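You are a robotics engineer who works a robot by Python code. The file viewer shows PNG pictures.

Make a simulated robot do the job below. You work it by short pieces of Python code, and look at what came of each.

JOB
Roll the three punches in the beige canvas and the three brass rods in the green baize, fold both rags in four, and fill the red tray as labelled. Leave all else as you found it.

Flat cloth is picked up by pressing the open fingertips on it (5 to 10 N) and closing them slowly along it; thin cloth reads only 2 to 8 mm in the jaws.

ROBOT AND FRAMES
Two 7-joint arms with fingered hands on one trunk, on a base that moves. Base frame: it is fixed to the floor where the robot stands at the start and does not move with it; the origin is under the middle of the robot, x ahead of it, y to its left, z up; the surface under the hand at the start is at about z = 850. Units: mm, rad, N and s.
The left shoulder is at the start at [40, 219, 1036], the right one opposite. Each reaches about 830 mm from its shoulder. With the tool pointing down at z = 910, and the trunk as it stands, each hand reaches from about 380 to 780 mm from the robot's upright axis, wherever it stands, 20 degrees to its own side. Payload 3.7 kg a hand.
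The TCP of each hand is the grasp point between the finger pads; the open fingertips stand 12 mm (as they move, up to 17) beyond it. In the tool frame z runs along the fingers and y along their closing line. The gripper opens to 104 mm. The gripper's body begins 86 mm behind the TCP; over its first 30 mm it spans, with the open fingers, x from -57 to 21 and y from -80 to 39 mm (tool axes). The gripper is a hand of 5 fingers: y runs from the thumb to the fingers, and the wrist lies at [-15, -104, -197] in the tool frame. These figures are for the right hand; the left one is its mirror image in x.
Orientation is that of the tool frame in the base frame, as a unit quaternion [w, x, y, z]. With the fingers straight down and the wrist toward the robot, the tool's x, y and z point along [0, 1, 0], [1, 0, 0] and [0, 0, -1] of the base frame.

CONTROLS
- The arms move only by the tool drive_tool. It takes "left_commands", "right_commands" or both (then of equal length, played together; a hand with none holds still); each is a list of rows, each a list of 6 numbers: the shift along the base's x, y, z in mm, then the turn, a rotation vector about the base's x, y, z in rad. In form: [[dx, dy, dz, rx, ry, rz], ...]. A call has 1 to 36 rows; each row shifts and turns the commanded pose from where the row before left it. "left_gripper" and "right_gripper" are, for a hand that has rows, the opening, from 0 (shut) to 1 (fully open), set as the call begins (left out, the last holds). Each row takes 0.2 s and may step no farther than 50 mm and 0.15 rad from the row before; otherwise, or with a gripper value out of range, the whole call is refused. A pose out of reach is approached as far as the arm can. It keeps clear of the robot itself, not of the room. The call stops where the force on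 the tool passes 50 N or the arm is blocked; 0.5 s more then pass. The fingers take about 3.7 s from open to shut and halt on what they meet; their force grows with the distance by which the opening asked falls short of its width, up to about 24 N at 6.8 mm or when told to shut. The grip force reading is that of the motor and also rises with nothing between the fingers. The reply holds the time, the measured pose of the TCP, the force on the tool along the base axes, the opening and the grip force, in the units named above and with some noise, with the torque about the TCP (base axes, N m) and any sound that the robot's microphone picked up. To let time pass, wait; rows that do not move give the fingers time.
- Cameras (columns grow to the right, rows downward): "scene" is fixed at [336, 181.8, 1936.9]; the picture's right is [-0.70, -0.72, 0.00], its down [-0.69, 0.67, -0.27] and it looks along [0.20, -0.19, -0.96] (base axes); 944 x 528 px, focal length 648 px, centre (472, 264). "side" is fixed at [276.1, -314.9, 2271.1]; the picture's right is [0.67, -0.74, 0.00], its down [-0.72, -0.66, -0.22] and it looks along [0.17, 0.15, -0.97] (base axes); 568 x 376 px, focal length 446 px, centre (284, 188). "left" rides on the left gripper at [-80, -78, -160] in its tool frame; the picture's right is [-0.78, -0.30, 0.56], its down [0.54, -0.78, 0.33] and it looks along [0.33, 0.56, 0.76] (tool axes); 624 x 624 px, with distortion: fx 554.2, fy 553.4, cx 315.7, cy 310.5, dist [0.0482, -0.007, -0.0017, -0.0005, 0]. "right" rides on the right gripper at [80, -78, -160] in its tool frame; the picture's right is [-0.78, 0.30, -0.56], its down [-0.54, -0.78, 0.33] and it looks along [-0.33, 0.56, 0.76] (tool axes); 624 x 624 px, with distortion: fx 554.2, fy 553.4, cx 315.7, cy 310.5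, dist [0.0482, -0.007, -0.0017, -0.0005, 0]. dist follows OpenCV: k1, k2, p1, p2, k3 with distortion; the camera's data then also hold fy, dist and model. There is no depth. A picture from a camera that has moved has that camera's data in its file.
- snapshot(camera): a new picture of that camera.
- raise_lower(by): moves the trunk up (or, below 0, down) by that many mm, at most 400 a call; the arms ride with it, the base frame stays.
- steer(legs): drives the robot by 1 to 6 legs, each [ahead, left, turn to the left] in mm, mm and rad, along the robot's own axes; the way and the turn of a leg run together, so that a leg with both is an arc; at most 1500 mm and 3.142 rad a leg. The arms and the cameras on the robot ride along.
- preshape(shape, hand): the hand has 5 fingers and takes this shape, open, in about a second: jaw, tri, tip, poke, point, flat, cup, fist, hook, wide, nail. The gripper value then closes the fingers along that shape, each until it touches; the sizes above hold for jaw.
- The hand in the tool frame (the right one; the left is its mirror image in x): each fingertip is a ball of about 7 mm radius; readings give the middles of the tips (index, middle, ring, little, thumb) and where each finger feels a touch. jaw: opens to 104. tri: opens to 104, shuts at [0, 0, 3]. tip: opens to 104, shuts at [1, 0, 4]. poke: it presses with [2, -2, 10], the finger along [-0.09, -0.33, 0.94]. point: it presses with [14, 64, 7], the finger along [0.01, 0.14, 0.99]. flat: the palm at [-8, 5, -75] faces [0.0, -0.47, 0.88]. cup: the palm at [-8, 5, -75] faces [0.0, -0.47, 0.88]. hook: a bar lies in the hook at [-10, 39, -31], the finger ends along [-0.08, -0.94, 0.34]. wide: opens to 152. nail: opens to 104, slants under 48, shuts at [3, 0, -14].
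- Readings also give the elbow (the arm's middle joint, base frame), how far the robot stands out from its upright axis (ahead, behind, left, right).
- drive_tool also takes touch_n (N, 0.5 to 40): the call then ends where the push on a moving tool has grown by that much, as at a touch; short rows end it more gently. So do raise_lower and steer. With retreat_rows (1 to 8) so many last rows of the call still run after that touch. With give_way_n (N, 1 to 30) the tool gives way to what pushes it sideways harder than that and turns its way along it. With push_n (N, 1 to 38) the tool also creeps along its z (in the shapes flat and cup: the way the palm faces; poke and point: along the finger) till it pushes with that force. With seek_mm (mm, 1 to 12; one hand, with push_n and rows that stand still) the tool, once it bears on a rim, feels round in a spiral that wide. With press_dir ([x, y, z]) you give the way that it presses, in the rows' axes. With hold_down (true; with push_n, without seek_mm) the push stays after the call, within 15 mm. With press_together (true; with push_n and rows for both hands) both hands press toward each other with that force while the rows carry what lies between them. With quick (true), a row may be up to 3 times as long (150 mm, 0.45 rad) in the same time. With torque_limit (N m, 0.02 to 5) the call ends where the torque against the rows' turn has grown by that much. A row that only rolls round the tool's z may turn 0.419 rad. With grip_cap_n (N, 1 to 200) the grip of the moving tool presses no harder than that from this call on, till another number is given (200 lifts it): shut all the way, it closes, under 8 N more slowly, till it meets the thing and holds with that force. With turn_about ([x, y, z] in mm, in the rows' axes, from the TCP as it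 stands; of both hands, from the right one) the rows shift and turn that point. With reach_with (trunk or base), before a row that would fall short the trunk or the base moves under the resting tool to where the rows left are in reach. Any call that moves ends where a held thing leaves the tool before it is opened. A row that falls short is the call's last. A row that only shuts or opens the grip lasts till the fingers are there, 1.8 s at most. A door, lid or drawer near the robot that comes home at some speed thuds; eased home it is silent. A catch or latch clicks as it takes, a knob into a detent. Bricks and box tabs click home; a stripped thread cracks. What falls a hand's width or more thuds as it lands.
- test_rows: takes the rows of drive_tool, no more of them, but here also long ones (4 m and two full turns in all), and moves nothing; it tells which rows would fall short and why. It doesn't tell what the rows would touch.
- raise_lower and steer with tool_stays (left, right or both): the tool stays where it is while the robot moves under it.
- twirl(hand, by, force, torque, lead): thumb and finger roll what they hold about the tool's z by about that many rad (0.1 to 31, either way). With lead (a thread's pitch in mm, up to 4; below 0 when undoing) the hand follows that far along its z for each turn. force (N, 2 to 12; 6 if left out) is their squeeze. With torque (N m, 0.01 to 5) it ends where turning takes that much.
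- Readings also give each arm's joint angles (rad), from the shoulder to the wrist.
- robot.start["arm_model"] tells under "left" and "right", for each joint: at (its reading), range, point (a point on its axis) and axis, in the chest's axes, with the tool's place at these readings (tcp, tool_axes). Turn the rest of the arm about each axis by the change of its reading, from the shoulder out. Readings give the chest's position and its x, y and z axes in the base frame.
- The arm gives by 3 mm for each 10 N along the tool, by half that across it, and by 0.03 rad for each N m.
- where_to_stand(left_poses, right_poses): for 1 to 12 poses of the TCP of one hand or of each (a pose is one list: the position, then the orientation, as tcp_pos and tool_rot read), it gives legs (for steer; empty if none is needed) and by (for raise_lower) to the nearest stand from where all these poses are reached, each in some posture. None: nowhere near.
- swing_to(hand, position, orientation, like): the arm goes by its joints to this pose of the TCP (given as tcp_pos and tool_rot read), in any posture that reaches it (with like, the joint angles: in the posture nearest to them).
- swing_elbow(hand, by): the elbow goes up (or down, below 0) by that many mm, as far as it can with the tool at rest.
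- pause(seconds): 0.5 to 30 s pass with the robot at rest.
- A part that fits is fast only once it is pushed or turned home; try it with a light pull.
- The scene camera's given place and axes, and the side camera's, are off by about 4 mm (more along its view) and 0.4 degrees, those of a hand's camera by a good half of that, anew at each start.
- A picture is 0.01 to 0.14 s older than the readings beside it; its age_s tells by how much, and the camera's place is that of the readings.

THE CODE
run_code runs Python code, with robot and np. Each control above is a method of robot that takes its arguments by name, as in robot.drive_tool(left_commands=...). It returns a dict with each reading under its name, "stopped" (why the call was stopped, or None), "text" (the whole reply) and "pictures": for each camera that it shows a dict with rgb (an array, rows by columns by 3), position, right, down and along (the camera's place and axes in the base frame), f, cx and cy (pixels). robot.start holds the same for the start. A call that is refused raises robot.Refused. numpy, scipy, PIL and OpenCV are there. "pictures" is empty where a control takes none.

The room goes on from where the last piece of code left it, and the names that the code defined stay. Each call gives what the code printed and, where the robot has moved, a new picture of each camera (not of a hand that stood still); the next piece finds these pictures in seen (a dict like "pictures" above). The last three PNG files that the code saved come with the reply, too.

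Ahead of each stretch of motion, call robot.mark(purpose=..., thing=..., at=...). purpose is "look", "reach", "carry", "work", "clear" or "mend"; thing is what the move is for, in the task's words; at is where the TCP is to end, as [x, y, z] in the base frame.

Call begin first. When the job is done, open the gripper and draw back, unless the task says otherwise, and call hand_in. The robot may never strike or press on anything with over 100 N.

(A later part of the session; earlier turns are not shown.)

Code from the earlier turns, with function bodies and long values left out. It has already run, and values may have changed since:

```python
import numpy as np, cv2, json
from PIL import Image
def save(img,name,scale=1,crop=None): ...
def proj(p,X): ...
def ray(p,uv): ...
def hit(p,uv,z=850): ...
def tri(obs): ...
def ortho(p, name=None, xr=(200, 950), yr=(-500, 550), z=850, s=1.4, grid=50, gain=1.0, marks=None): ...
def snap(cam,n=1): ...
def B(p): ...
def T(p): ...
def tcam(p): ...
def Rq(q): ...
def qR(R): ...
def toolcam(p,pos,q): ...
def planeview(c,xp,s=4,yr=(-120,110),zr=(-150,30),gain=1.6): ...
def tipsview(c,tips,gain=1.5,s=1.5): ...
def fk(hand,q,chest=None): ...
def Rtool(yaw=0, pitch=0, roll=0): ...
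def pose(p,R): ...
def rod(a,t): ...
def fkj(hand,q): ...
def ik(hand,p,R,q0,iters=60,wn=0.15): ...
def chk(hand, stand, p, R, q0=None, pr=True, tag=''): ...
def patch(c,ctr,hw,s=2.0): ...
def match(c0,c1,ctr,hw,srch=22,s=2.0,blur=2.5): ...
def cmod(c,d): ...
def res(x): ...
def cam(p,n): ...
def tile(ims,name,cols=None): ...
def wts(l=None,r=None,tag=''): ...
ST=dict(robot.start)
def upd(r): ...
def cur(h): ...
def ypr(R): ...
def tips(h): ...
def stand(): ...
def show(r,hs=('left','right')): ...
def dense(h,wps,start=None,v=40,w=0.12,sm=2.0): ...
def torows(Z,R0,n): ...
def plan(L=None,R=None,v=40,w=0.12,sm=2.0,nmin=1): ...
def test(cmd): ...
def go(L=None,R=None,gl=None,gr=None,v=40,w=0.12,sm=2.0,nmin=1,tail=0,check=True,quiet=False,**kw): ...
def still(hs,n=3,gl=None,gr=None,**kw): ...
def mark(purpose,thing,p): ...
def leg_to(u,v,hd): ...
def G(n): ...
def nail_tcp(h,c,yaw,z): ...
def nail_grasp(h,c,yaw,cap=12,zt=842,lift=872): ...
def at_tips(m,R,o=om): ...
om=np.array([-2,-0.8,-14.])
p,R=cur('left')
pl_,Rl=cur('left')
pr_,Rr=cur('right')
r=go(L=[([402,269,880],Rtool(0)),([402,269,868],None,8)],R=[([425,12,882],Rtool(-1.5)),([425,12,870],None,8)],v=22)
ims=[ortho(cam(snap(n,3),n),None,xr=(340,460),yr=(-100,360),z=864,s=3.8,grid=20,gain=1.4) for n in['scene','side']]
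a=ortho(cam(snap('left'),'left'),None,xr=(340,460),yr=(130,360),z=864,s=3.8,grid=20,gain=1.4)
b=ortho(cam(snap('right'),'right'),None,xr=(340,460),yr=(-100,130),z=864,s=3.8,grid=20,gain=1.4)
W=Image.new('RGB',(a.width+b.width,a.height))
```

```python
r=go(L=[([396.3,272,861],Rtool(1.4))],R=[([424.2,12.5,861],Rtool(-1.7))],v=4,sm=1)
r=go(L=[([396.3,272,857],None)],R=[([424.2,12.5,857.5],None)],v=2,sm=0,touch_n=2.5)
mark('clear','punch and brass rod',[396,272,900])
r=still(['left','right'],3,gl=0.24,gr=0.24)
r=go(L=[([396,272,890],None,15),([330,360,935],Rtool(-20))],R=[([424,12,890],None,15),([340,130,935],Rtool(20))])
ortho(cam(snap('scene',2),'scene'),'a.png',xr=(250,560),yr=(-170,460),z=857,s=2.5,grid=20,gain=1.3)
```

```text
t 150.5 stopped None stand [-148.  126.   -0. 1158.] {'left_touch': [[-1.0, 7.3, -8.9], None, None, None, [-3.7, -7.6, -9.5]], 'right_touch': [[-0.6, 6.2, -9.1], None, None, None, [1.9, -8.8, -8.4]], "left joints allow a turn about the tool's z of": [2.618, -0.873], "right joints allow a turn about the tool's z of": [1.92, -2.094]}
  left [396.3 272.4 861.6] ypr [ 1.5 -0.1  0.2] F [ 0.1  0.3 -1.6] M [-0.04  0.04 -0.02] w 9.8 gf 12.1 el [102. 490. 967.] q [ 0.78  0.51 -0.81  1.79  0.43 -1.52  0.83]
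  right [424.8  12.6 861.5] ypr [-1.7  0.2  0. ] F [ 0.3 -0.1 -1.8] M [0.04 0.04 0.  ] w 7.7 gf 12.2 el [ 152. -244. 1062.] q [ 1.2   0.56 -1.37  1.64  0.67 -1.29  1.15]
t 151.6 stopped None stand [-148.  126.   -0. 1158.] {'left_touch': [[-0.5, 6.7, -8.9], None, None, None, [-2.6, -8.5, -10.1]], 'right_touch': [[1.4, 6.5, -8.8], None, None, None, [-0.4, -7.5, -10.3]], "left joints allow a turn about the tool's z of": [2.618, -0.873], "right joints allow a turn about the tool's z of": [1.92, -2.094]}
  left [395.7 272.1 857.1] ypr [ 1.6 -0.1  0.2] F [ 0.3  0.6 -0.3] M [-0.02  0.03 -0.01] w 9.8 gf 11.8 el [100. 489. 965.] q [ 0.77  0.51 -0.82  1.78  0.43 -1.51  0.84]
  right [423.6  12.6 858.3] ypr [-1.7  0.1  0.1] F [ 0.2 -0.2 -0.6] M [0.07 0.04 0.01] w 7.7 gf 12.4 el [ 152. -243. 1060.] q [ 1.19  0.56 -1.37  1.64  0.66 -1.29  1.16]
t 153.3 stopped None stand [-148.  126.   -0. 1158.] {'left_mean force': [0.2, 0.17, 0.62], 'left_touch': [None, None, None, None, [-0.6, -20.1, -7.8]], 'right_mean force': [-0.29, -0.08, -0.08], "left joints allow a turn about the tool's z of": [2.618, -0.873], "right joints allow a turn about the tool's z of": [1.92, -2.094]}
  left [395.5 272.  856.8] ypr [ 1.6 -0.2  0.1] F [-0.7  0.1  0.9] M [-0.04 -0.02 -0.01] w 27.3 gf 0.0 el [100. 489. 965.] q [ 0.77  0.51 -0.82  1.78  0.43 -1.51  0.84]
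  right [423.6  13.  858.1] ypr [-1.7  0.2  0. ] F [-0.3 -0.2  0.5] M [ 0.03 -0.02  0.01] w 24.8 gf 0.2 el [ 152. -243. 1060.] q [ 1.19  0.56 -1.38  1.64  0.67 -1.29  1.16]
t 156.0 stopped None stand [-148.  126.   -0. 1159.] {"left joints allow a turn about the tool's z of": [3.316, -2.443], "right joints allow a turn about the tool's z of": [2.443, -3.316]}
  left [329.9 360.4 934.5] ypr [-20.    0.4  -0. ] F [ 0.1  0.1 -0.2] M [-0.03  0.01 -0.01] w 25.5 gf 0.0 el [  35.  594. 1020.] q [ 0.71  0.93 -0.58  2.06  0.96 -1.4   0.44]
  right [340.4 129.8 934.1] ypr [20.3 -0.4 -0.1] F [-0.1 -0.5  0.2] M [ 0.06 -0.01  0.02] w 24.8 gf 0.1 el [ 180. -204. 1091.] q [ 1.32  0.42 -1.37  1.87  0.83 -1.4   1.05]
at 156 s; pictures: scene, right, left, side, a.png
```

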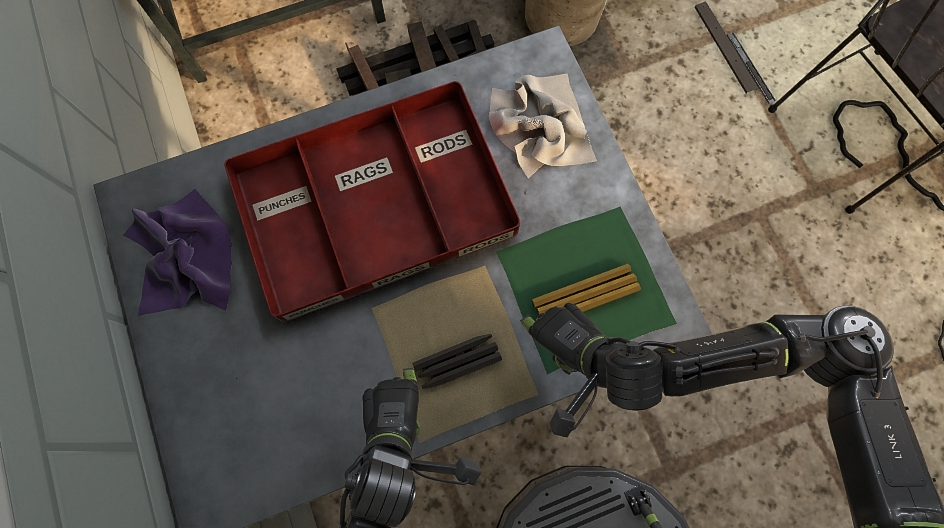

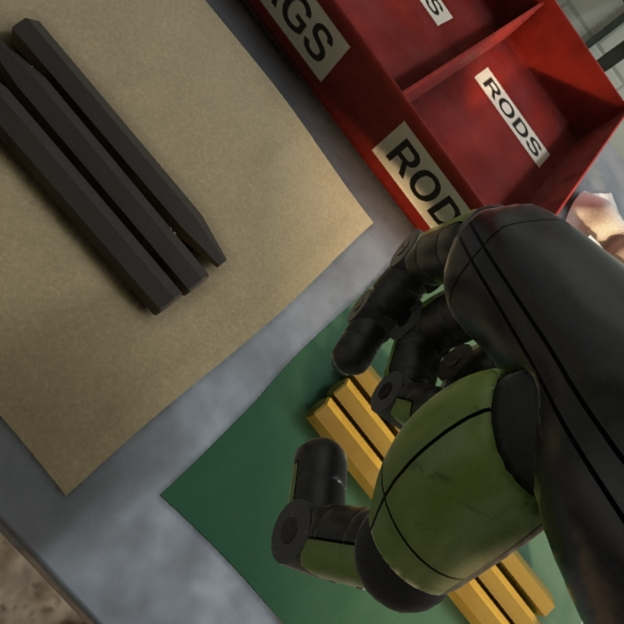

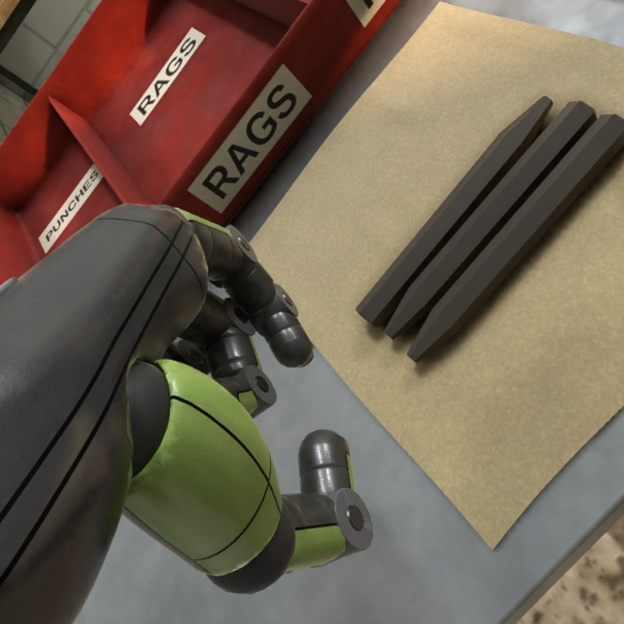

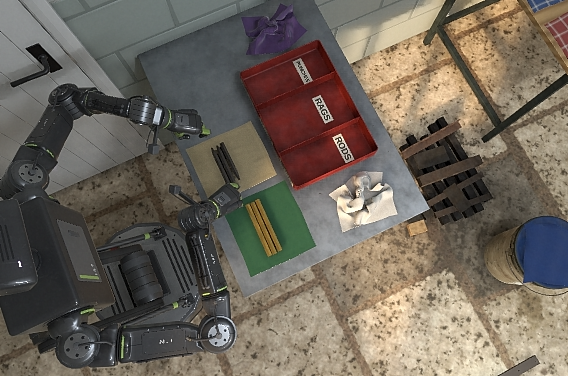

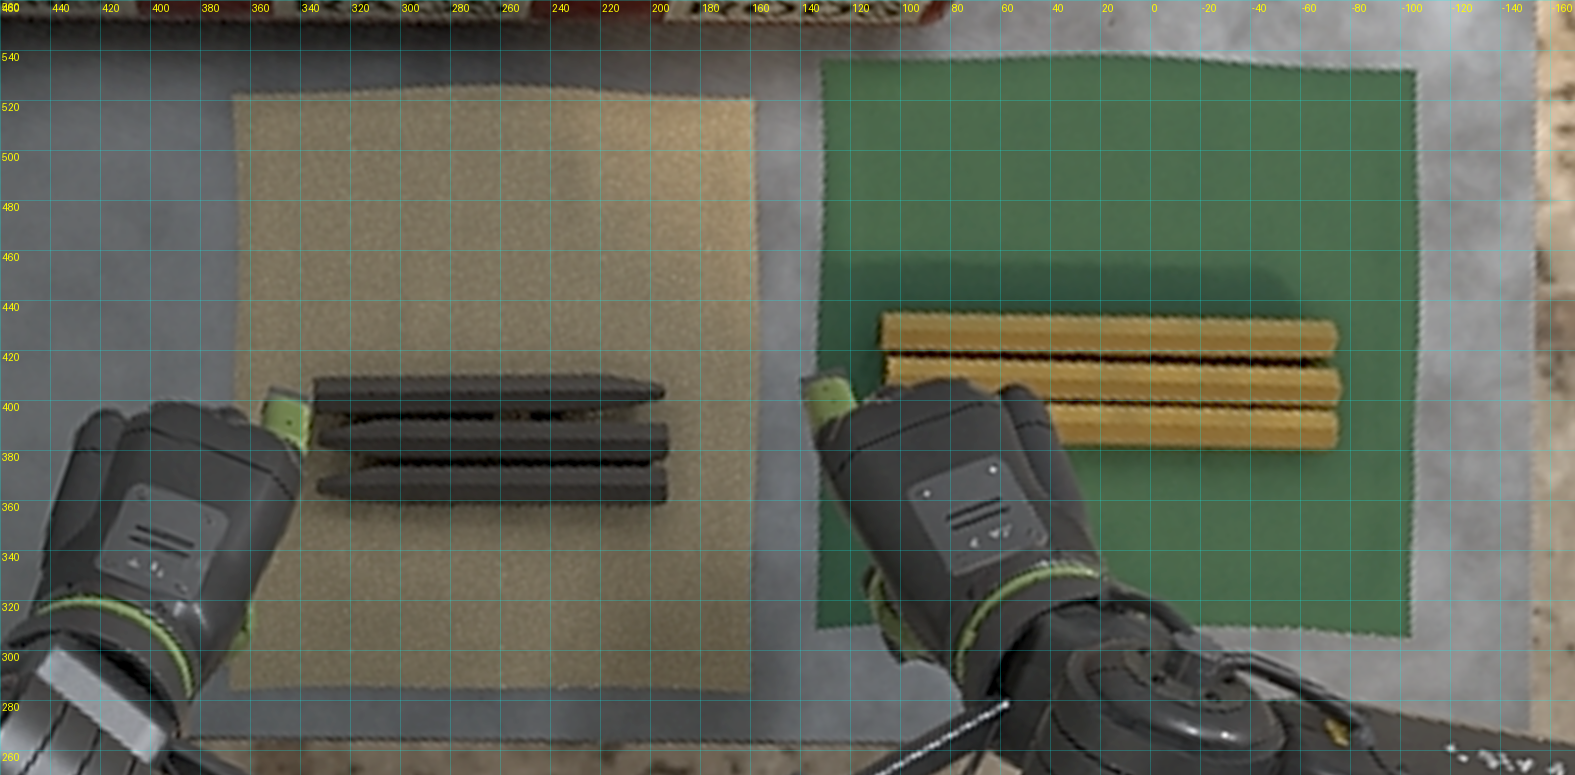

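```python
def RH(h,yaw=0,pitch=0,roll=0):
    # yaw: inward +, roll: wrist leaning outward +
    s=1 if h=='right' else -1
    return Rtool(s*yaw,pitch,s*roll)
def idx_off(w): return np.array([0,w/2+7,4.])
for s in [stand(),(-200,140,0,1158),(-200,140,0,1090)]:
  print(np.round(s))
  for h,v in(('left',345),('right',181)):
    q=None
    for nm,m,w,R in [('press',[305,v,857.5],80,RH(h,8,45,10)),('edge',[262,v,857.5],0,RH(h,8,45,10)),('top',[322,v,915],0,RH(h,10,20,10)),('end',[362,v,875],0,RH(h,10,-10,10)),('far',[470,v,857],30,RH(h,10,0,10))]:
        q,*_=chk(h,s,at_tips(m,R,idx_off(w)),R,q if q is not None else ST[h+'_joint angles'],tag=nm)
L=[];Rr=[]
for h,v,lst in(('left',345,L),('right',181,Rr)):
    for nm,m,w,R in [('pre',[305,v,885],80,RH(h,8,45,10)),('press',[305,v,857.5],80,RH(h,8,45,10)),('edge',[262,v,857.5],0,RH(h,8,45,10)),('top',[322,v,915],0,RH(h,10,20,10)),('end',[362,v,875],0,RH(h,10,-10,10))]:
        lst.append((at_tips(m,R,idx_off(w)),R))
cmd=plan(L,Rr); print(len(cmd['left_commands'])); print(test(cmd))
```

```text
[-148.  126.   -0. 1159.]
press left err 0.0 0.00 q [-0.47  0.6  -0.08  2.12 -0.25 -0.13  0.86] margin 0.39 j4 elbow [-207.  524.  917.]
edge left err 0.0 0.00 q [-0.53  0.64 -0.05  2.25 -0.23 -0.2   0.88] margin 0.27 j4 elbow [-218.  534.  930.]
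top left err 0.0 0.00 q [ 0.27  1.11 -0.46  2.26  0.58 -0.87  0.84] margin 0.25 j4 elbow [ -48.  625. 1020.]
end left err 0.0 0.00 q [ 0.85  0.88 -0.83  1.79  1.06 -1.31  0.6 ] margin 0.70 j6 elbow [  65.  579. 1029.]
far left err 0.0 0.00 q [ 0.9   0.74 -0.86  1.48  0.98 -1.06  0.43] margin 0.94 j6 elbow [  94.  547. 1017.]
press right err 0.0 0.00 q [ 0.54  0.39 -1.54  1.95 -0.87 -1.26  1.64] margin 0.56 j4 elbow [  49. -195.  903.]
edge right err 0.0 0.00 q [ 0.41  0.36 -1.4   2.06 -0.89 -1.23  1.46] margin 0.46 j4 elbow [  18. -188.  883.]
top right err 0.0 0.00 q [ 0.73  0.26 -1.09  2.07  0.03 -1.47  1.1 ] margin 0.44 j4 elbow [ 108. -158.  935.]
end right err 0.0 0.00 q [ 1.07  0.2  -1.14  1.56  0.74 -1.47  1.05] margin 0.54 j6 elbow [ 173. -138. 1016.]
far right err 0.0 0.00 q [ 1.11  0.16 -1.2   1.27  0.66 -1.15  0.94] margin 0.56 j2 elbow [ 180. -124. 1027.]
[-200  140    0 1158]
press left err 0.0 0.00 q [-0.25  0.6  -0.2   2.02 -0.15 -0.2   0.79] margin 0.50 j4 elbow [-204.  535.  898.]
edge left err 0.0 0.00 q [-0.29  0.64 -0.18  2.14 -0.14 -0.29  0.8 ] margin 0.37 j4 elbow [-213.  545.  907.]
top left err 0.0 0.00 q [ 0.47  0.94 -0.56  2.09  0.62 -0.93  0.72] margin 0.42 j4 elbow [-55. 610. 993.]
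end left err 0.0 0.00 q [ 0.96  0.73 -0.88  1.56  1.04 -1.31  0.52] margin 0.70 j6 elbow [  52.  559. 1029.]
far left err 0.0 0.00 q [ 1.01  0.58 -0.89  1.2   1.   -1.04  0.31] margin 0.97 j6 elbow [  81.  520. 1025.]
press right err 0.0 0.00 q [ 0.62  0.42 -1.49  1.87 -0.79 -1.15  1.69] margin 0.64 j4 elbow [  17. -190.  918.]
edge right err 0.0 0.00 q [ 0.54  0.41 -1.37  1.98 -0.77 -1.16  1.53] margin 0.53 j4 elbow [  -2. -186.  904.]
top right err 0.0 0.00 q [ 0.9   0.34 -1.15  1.93  0.17 -1.32  1.17] margin 0.58 j4 elbow [  86. -168.  975.]
end right err 0.0 0.00 q [ 1.16  0.19 -1.19  1.35  0.84 -1.34  0.94] margin 0.59 j2 elbow [ 134. -122. 1041.]
far right err 0.0 0.00 q [ 1.2   0.09 -1.21  0.99  0.79 -1.01  0.78] margin 0.50 j2 elbow [ 140.  -90. 1049.]
[-200  140    0 1090]
press left err 0.0 0.00 q [-0.2   0.73 -0.19  2.2  -0.05 -0.4   0.84] margin 0.31 j4 elbow [-187.  568.  853.]
edge left err 0.0 0.00 q [-0.23  0.78 -0.16  2.32 -0.03 -0.49  0.86] margin 0.20 j4 elbow [-190.  579.  863.]
top left err 0.0 0.00 q [ 0.64  0.97 -0.53  2.14  0.77 -1.09  0.72] margin 0.37 j4 elbow [-32. 614. 950.]
end left err 0.0 0.00 q [ 1.14  0.76 -0.94  1.59  1.16 -1.4   0.56] margin 0.61 j6 elbow [  65.  567. 1002.]
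far left err 0.0 0.00 q [ 1.16  0.63 -0.97  1.26  1.09 -1.13  0.37] margin 0.88 j6 elbow [ 91. 533. 997.]
press right err 0.0 0.00 q [ 0.75  0.43 -1.47  2.05 -0.61 -1.27  1.55] margin 0.46 j4 elbow [  45. -195.  875.]
edge right err 0.0 0.00 q [ 0.65  0.4  -1.34  2.14 -0.6  -1.29  1.38] margin 0.37 j4 elbow [  27. -184.  855.]
top right err 0.0 0.00 q [ 1.05  0.33 -1.11  1.98  0.33 -1.45  1.16] margin 0.53 j4 elbow [ 112. -164.  947.]
end right err 0.0 0.00 q [ 1.32  0.21 -1.21  1.38  0.98 -1.41  0.98] margin 0.60 j6 elbow [ 148. -126. 1022.]
far right err 0.0 0.00 q [ 1.33  0.13 -1.25  1.05  0.91 -1.11  0.81] margin 0.53 j2 elbow [ 151. -100. 1023.]
19
every row is in reach
at 156 s; pictures: scene, side
```

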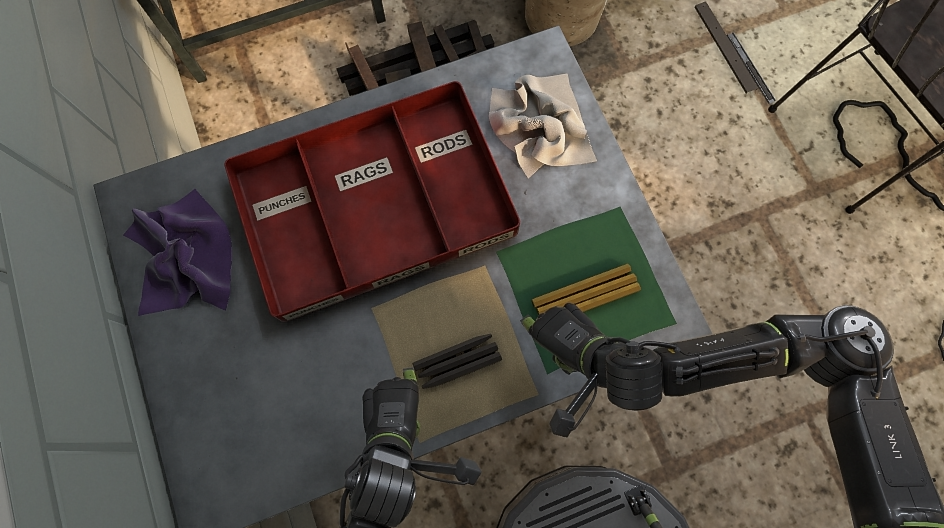

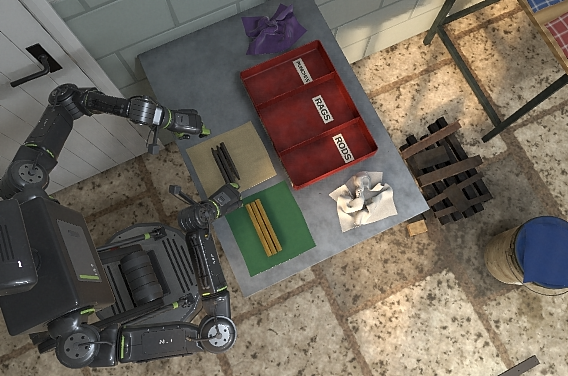

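```python
mark('reach','beige canvas',[270,263,830])
r=upd(robot.steer(legs=[leg_to(-175,90,0)]))
r=upd(robot.preshape(shape='tip',hand='left')); r=upd(robot.preshape(shape='tip',hand='right'))
RLa=RH('left',6,45,8); RRa=RH('right',10,45,10)
mL=np.array([303,348,880.]); mR=np.array([307,181,880.])
r=go(L=[(at_tips(mL+[-8,0,25],RLa,idx_off(74)),RLa),(at_tips(mL,RLa,idx_off(74)),RLa,10)],R=[(at_tips(mR+[-8,0,25],RRa,idx_off(74)),RRa),(at_tips(mR,RRa,idx_off(74)),RRa,10)],gl=0.71,gr=0.71,w=0.1)
for h in('left','right'): print(np.round(tips(h),1))
tile([ortho(cam(snap(n),n),None,xr=(230,430),yr=(130,400),z=851,s=3.4,grid=20,gain=1.3,marks=[mL,mR]) for n in['scene','side','left','right']],'a.png',2)
```

```text
t 163.0 stopped None stand [-175.   92.    0. 1159.] {"left joints allow a turn about the tool's z of": [4.538, -1.047], "right joints allow a turn about the tool's z of": [1.396, -3.142]}
  left [268.8 351.7 852.4] ypr [-5.8 44.9 -8. ] F [-0.3 -1.  -1.9] M [-0.04 -0.28  0.23] w 73.8 gf 0.0 el [-216.  507.  923.] q [-0.41  0.67 -0.03  2.13 -0.12 -0.22  0.82]
  right [273.1 174.  851.7] ypr [10.  45.2 10.1] F [-0.2  0.3  0.6] M [-0.05  0.04 -0.05] w 71.8 gf 0.0 el [  97. -201.  955.] q [ 0.86  0.3  -1.74  1.9  -0.66 -1.37  1.77]
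[[302.3 347.7 880.7]
 [235.3 370.4 881.5]
 [230.5 388.7 884.3]
 [228.8 400.2 886.7]
 [238.9 354.8 818.3]]
[[306.4 180.4 879.5]
 [241.7 152.  880.7]
 [238.8 133.1 881.5]
 [236.4 120.1 884. ]
 [243.9 169.8 817.3]]
at 163 s; pictures: scene, right, left, side, a.png
```

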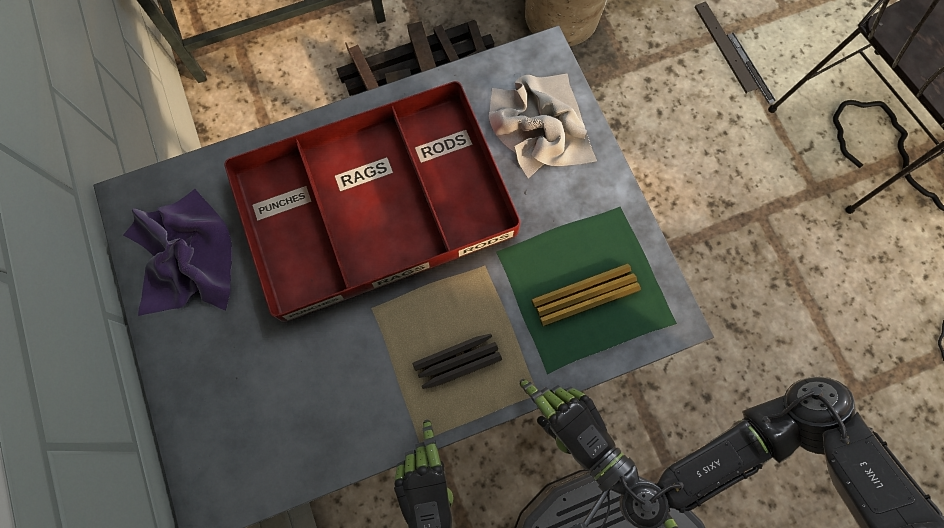

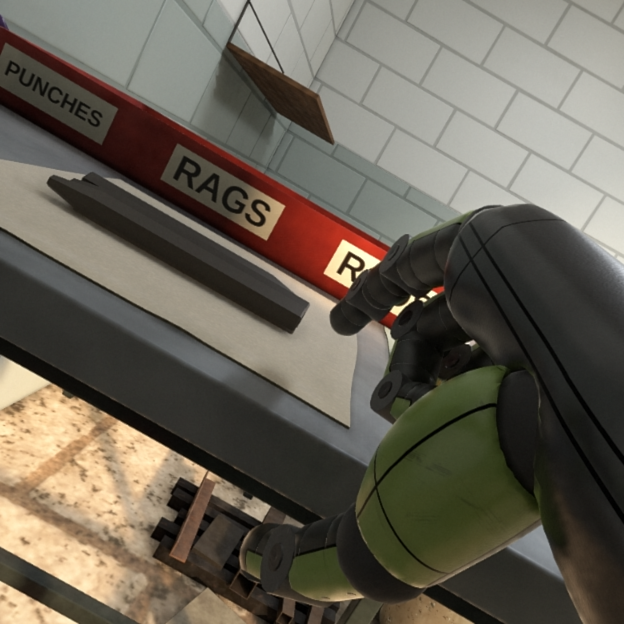

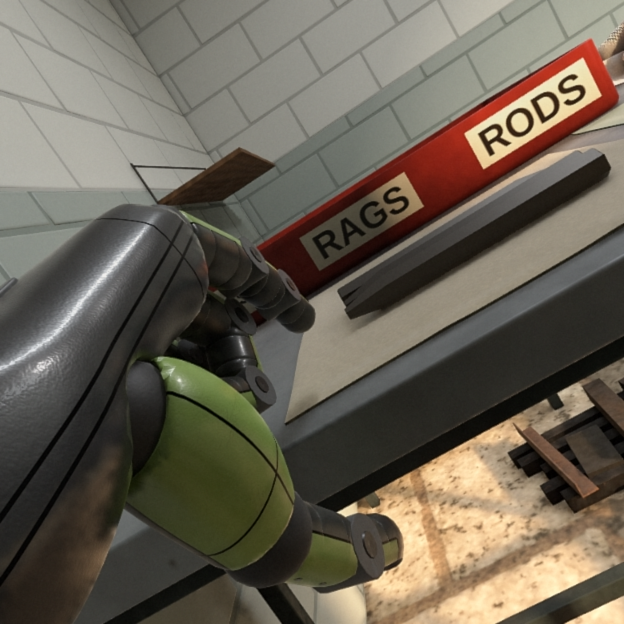

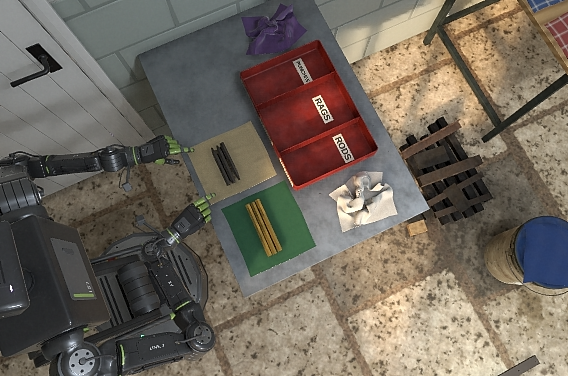

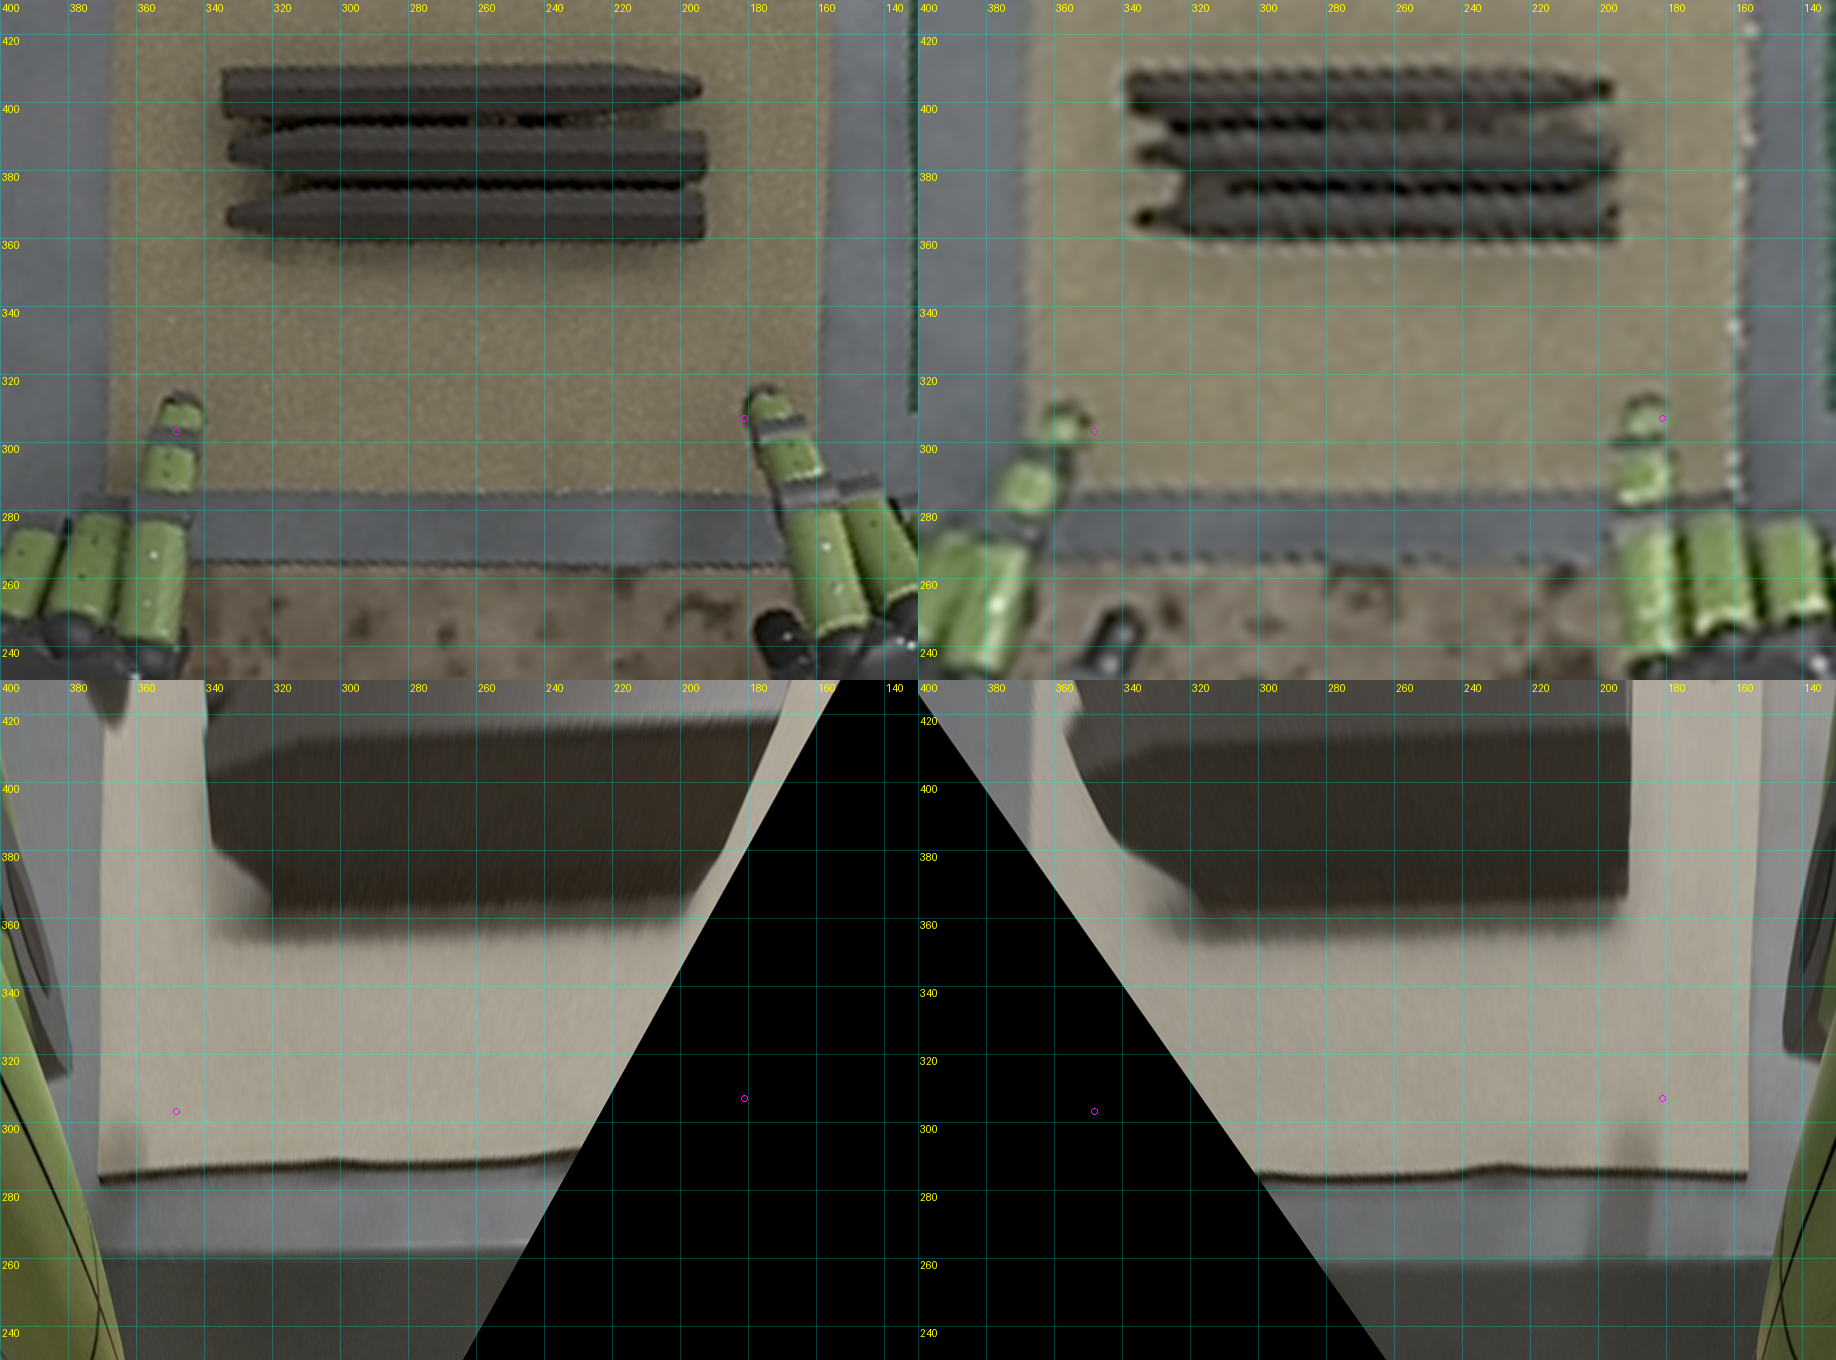

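```python
mark('work','beige canvas',[228,263,830])
pl_,_=cur('left'); pr_,_=cur('right')
r=go(L=[(pl_+[0,0,-17],None)],R=[(pr_+[0,0,-16],None)],v=8,sm=1,quiet=True)
r=go(L=[(pl_+[0,0,-26],None)],R=[(pr_+[0,0,-25],None)],v=2,sm=0,touch_n=3)
r=still(['left','right'],4,push_n=6,press_dir=[0,0,-1])
for h in('left','right'): print(np.round(tips(h)[[0,4]],1))
pl_,_=cur('left'); pr_,_=cur('right')
r=go(L=[(pl_+[-37,0,0],None)],R=[(pr_+[-38,0,0],None)],v=5,sm=1,push_n=6,press_dir=[0,0,-1])
for h in('left','right'): print(np.round(tips(h)[[0,4]],1))
ortho(cam(snap('scene',2),'scene'),'a.png',xr=(200,560),yr=(100,420),z=851,s=3,grid=20,gain=1.3)
```

```text
t 165.4 stopped stopped in row 4 (right hand): the force on the tool changed by as much as was asked; the commanded pose now lies on the row's line, as far along as the tool got stand [-175.   92.    0. 1159.] {'right_touch': [None, [-12.3, 2.7, -23.6], None, None, None], "left joints allow a turn about the tool's z of": [4.538, -1.047], "right joints allow a turn about the tool's z of": [1.396, -3.142], 'stopped in row 4 (right hand)': "the force on the tool changed by as much as was asked; the commanded pose now lies on the row's line, as far along as the tool got"}
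  left [269.3 351.4 830.8] ypr [-5.7 45.  -8.1] F [-0.  -1.2 -2. ] M [-0.03 -0.29  0.25] w 74.2 gf 0.2 el [-217.  496.  914.] q [-0.4   0.62 -0.05  2.07 -0.15 -0.16  0.8 ]
  right [272.3 174.1 832. ] ypr [10.  45.2 10.1] F [-0.9 -0.   1.1] M [-0.05  0.07  0.  ] w 71.8 gf 0.0 el [  90. -200.  947.] q [ 0.82  0.29 -1.74  1.84 -0.7  -1.34  1.81]
t 166.7 stopped None stand [-175.   92.    0. 1159.] {'left_mean force': [-1.71, -0.49, 2.75], 'left_touch': [None, [12.3, 11.9, -23.5], None, None, None], 'right_mean force': [-1.54, 0.52, 3.54], 'right_touch': [None, [-12.3, 5.4, -23.3], None, None, None], "left joints allow a turn about the tool's z of": [4.538, -0.873], "right joints allow a turn about the tool's z of": [1.396, -3.142]}
  left [267.8 351.2 826.5] ypr [-5.9 45.7 -7.9] F [-1.8 -1.2  4.9] M [ 0.01 -0.43  0.26] w 71.4 gf 0.0 el [-220.  491.  911.] q [-0.4   0.6  -0.04  2.05 -0.16 -0.13  0.79]
  right [271.1 173.7 830.4] ypr [10.  45.4 10. ] F [-2.5 -0.6  5.2] M [-0.11  0.05 -0.04] w 71.8 gf 0.1 el [  89. -199.  946.] q [ 0.82  0.29 -1.75  1.83 -0.71 -1.34  1.81]
[[301.5 346.7 856.9]
 [238.4 354.3 792. ]]
[[304.3 180.  858.3]
 [242.  169.6 795.9]]
t 169.0 stopped None stand [-175.   92.    0. 1159.] {'left_touch': [[0.9, 40.7, 7.6], None, None, None, None], "left joints allow a turn about the tool's z of": [4.363, -0.873], "right joints allow a turn about the tool's z of": [1.222, -2.443]}
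  left [232.2 350.1 827.3] ypr [-5.8 46.2 -8.1] F [ 2.5 -2.   8.4] M [-0.06 -0.57  0.2 ] w 73.5 gf 0.0 el [-257.  479.  920.] q [-0.55  0.56  0.03  2.12 -0.18 -0.07  0.77]
  right [234.8 173.6 825.5] ypr [ 9.9 45.8 10.4] F [1.2 0.4 6.7] M [-0.01 -0.1   0.03] w 72.8 gf 0.1 el [  73. -199.  930.] q [ 0.75  0.29 -1.78  1.89 -0.79 -1.41  1.78]
[[265.8 346.9 856.7]
 [203.1 353.  792.5]]
[[268.3 179.6 856.3]
 [205.9 169.6 790.8]]
at 169 s; pictures: scene, right, left, side, a.png
```

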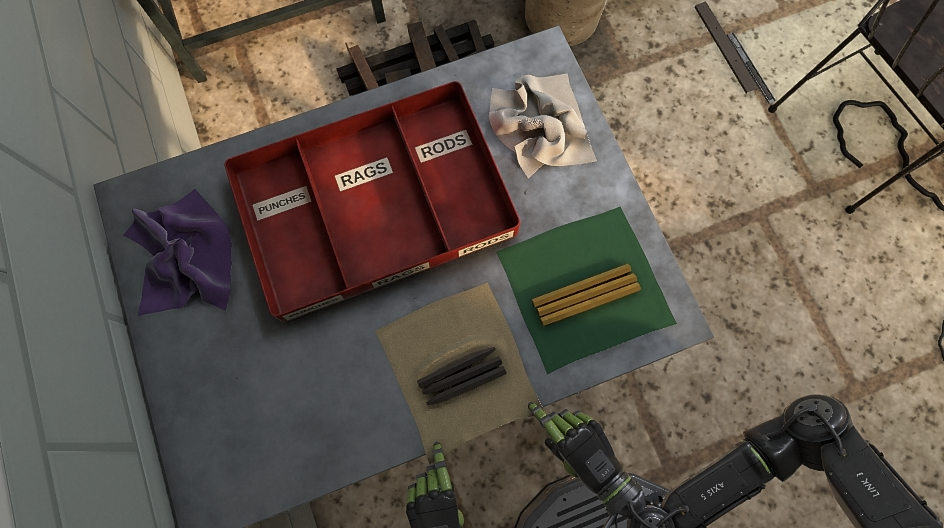

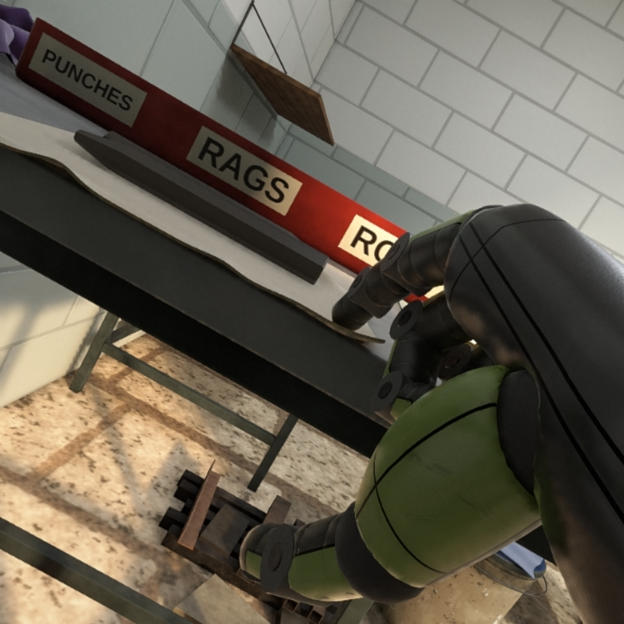

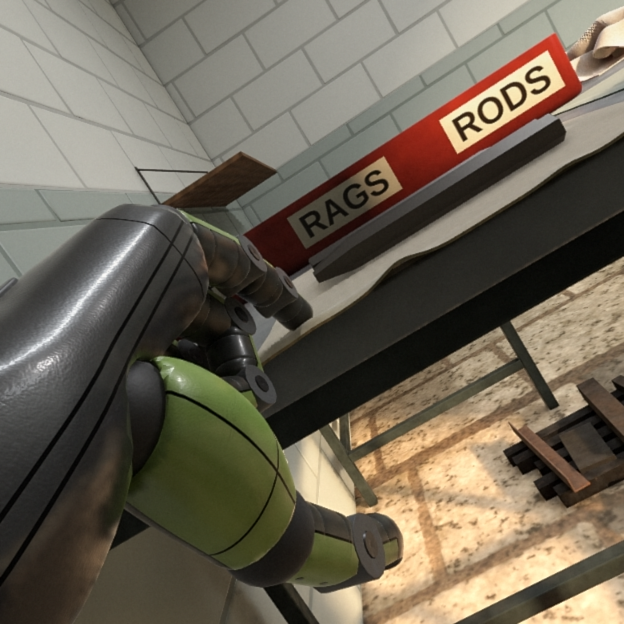

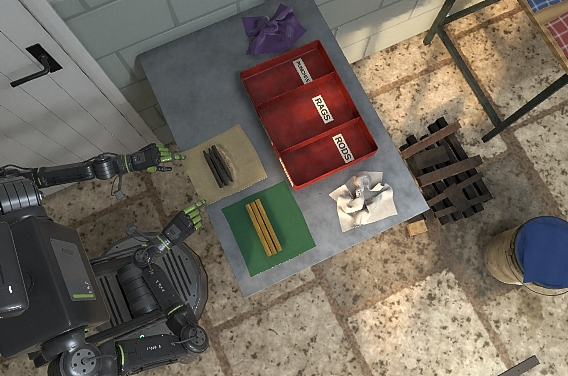

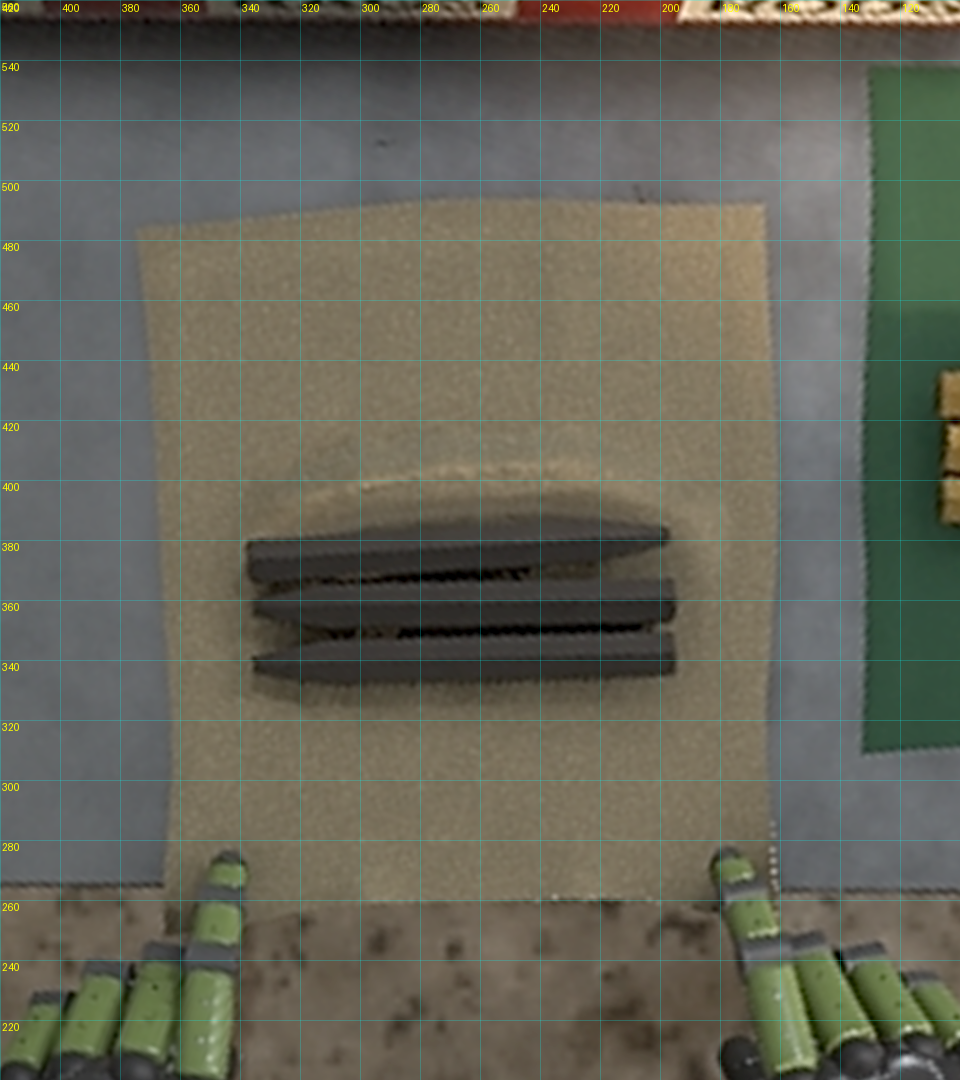

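```python
def ii(m,R,w=73): return (at_tips(m,R,idx_off(w)),R)
r=go(L=[ii([267,346,868],RLa)+(8,),ii([288,338,870],RLa)+(12,),ii([288,338,858],RLa)+(6,)],R=[ii([269,181,868],RRa)+(8,),ii([291,190,870],RRa)+(12,),ii([291,190,858],RRa)+(6,)],sm=1)
r=still(['left','right'],3,push_n=6,press_dir=[0,0,-1])
pl_,_=cur('left'); pr_,_=cur('right')
r=go(L=[(pl_+[-19,0,0],None)],R=[(pr_+[-22,0,0],None)],v=3.5,sm=1,push_n=6,press_dir=[0,0,-1])
for h in('left','right'): print(np.round(tips(h)[[0,4]],1))
ortho(cam(snap('scene',2),'scene'),'a.png',xr=(200,560),yr=(100,420),z=851,s=3,grid=20,gain=1.3)
```

```text
t 171.6 stopped None stand [-175.   92.    0. 1160.] {"left joints allow a turn about the tool's z of": [4.538, -0.873], "right joints allow a turn about the tool's z of": [1.222, -2.967]}
  left [253.5 342.7 827.3] ypr [-6.6 44.9 -7.6] F [ 0.8 -1.7  3.5] M [-0.06 -0.47  0.16] w 73.5 gf 0.0 el [-231.  488.  915.] q [-0.45  0.6  -0.04  2.1  -0.16 -0.15  0.77]
  right [258.6 183.4 826.4] ypr [10.2 44.7  9.7] F [-0.8  0.1  3.2] M [-0.03 -0.03 -0.02] w 75.2 gf 0.1 el [  82. -191.  937.] q [ 0.78  0.26 -1.74  1.83 -0.72 -1.36  1.78]
t 172.7 stopped None stand [-175.   92.    0. 1160.] {'left_mean force': [-0.18, -1.17, 5.12], 'left_touch': [[1.5, 40.6, 7.7], None, None, None, None], 'right_mean force': [0.12, -0.08, 4.63], "left joints allow a turn about the tool's z of": [4.538, -0.873], "right joints allow a turn about the tool's z of": [1.222, -2.967]}
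  left [254.  342.7 827.7] ypr [-6.5 45.  -7.7] F [ 0.8 -1.4  5.5] M [-0.08 -0.52  0.21] w 73.8 gf 0.1 el [-231.  488.  914.] q [-0.45  0.59 -0.04  2.09 -0.16 -0.15  0.77]
  right [258.7 183.4 826.3] ypr [10.  44.9  9.9] F [0.7 0.2 5.8] M [-0.02 -0.06 -0.01] w 74.9 gf 0.2 el [  82. -190.  936.] q [ 0.78  0.26 -1.74  1.83 -0.73 -1.36  1.78]
t 174.8 stopped None stand [-175.   92.    0. 1160.] {'left_touch': [[0.0, 39.2, 9.6], None, None, None, None], "left joints allow a turn about the tool's z of": [4.538, -0.873], "right joints allow a turn about the tool's z of": [1.222, -2.443]}
  left [236.1 342.3 829.1] ypr [-6.3 45.1 -7.8] F [ 1.2 -1.6  6.6] M [-0.08 -0.55  0.23] w 73.5 gf 0.1 el [-250.  483.  919.] q [-0.52  0.57 -0.    2.14 -0.17 -0.13  0.76]
  right [237.5 184.1 827.4] ypr [10. 45. 10.] F [2.1 0.7 7.1] M [ 0.02 -0.14  0.03] w 72.1 gf 0.1 el [  73. -190.  929.] q [ 0.74  0.26 -1.75  1.87 -0.76 -1.4   1.76]
[[269.1 336.9 857.3]
 [206.3 345.5 794.9]]
[[271.  190.3 855.2]
 [208.6 180.6 793.3]]
at 175 s; pictures: scene, right, left, side, a.png
```

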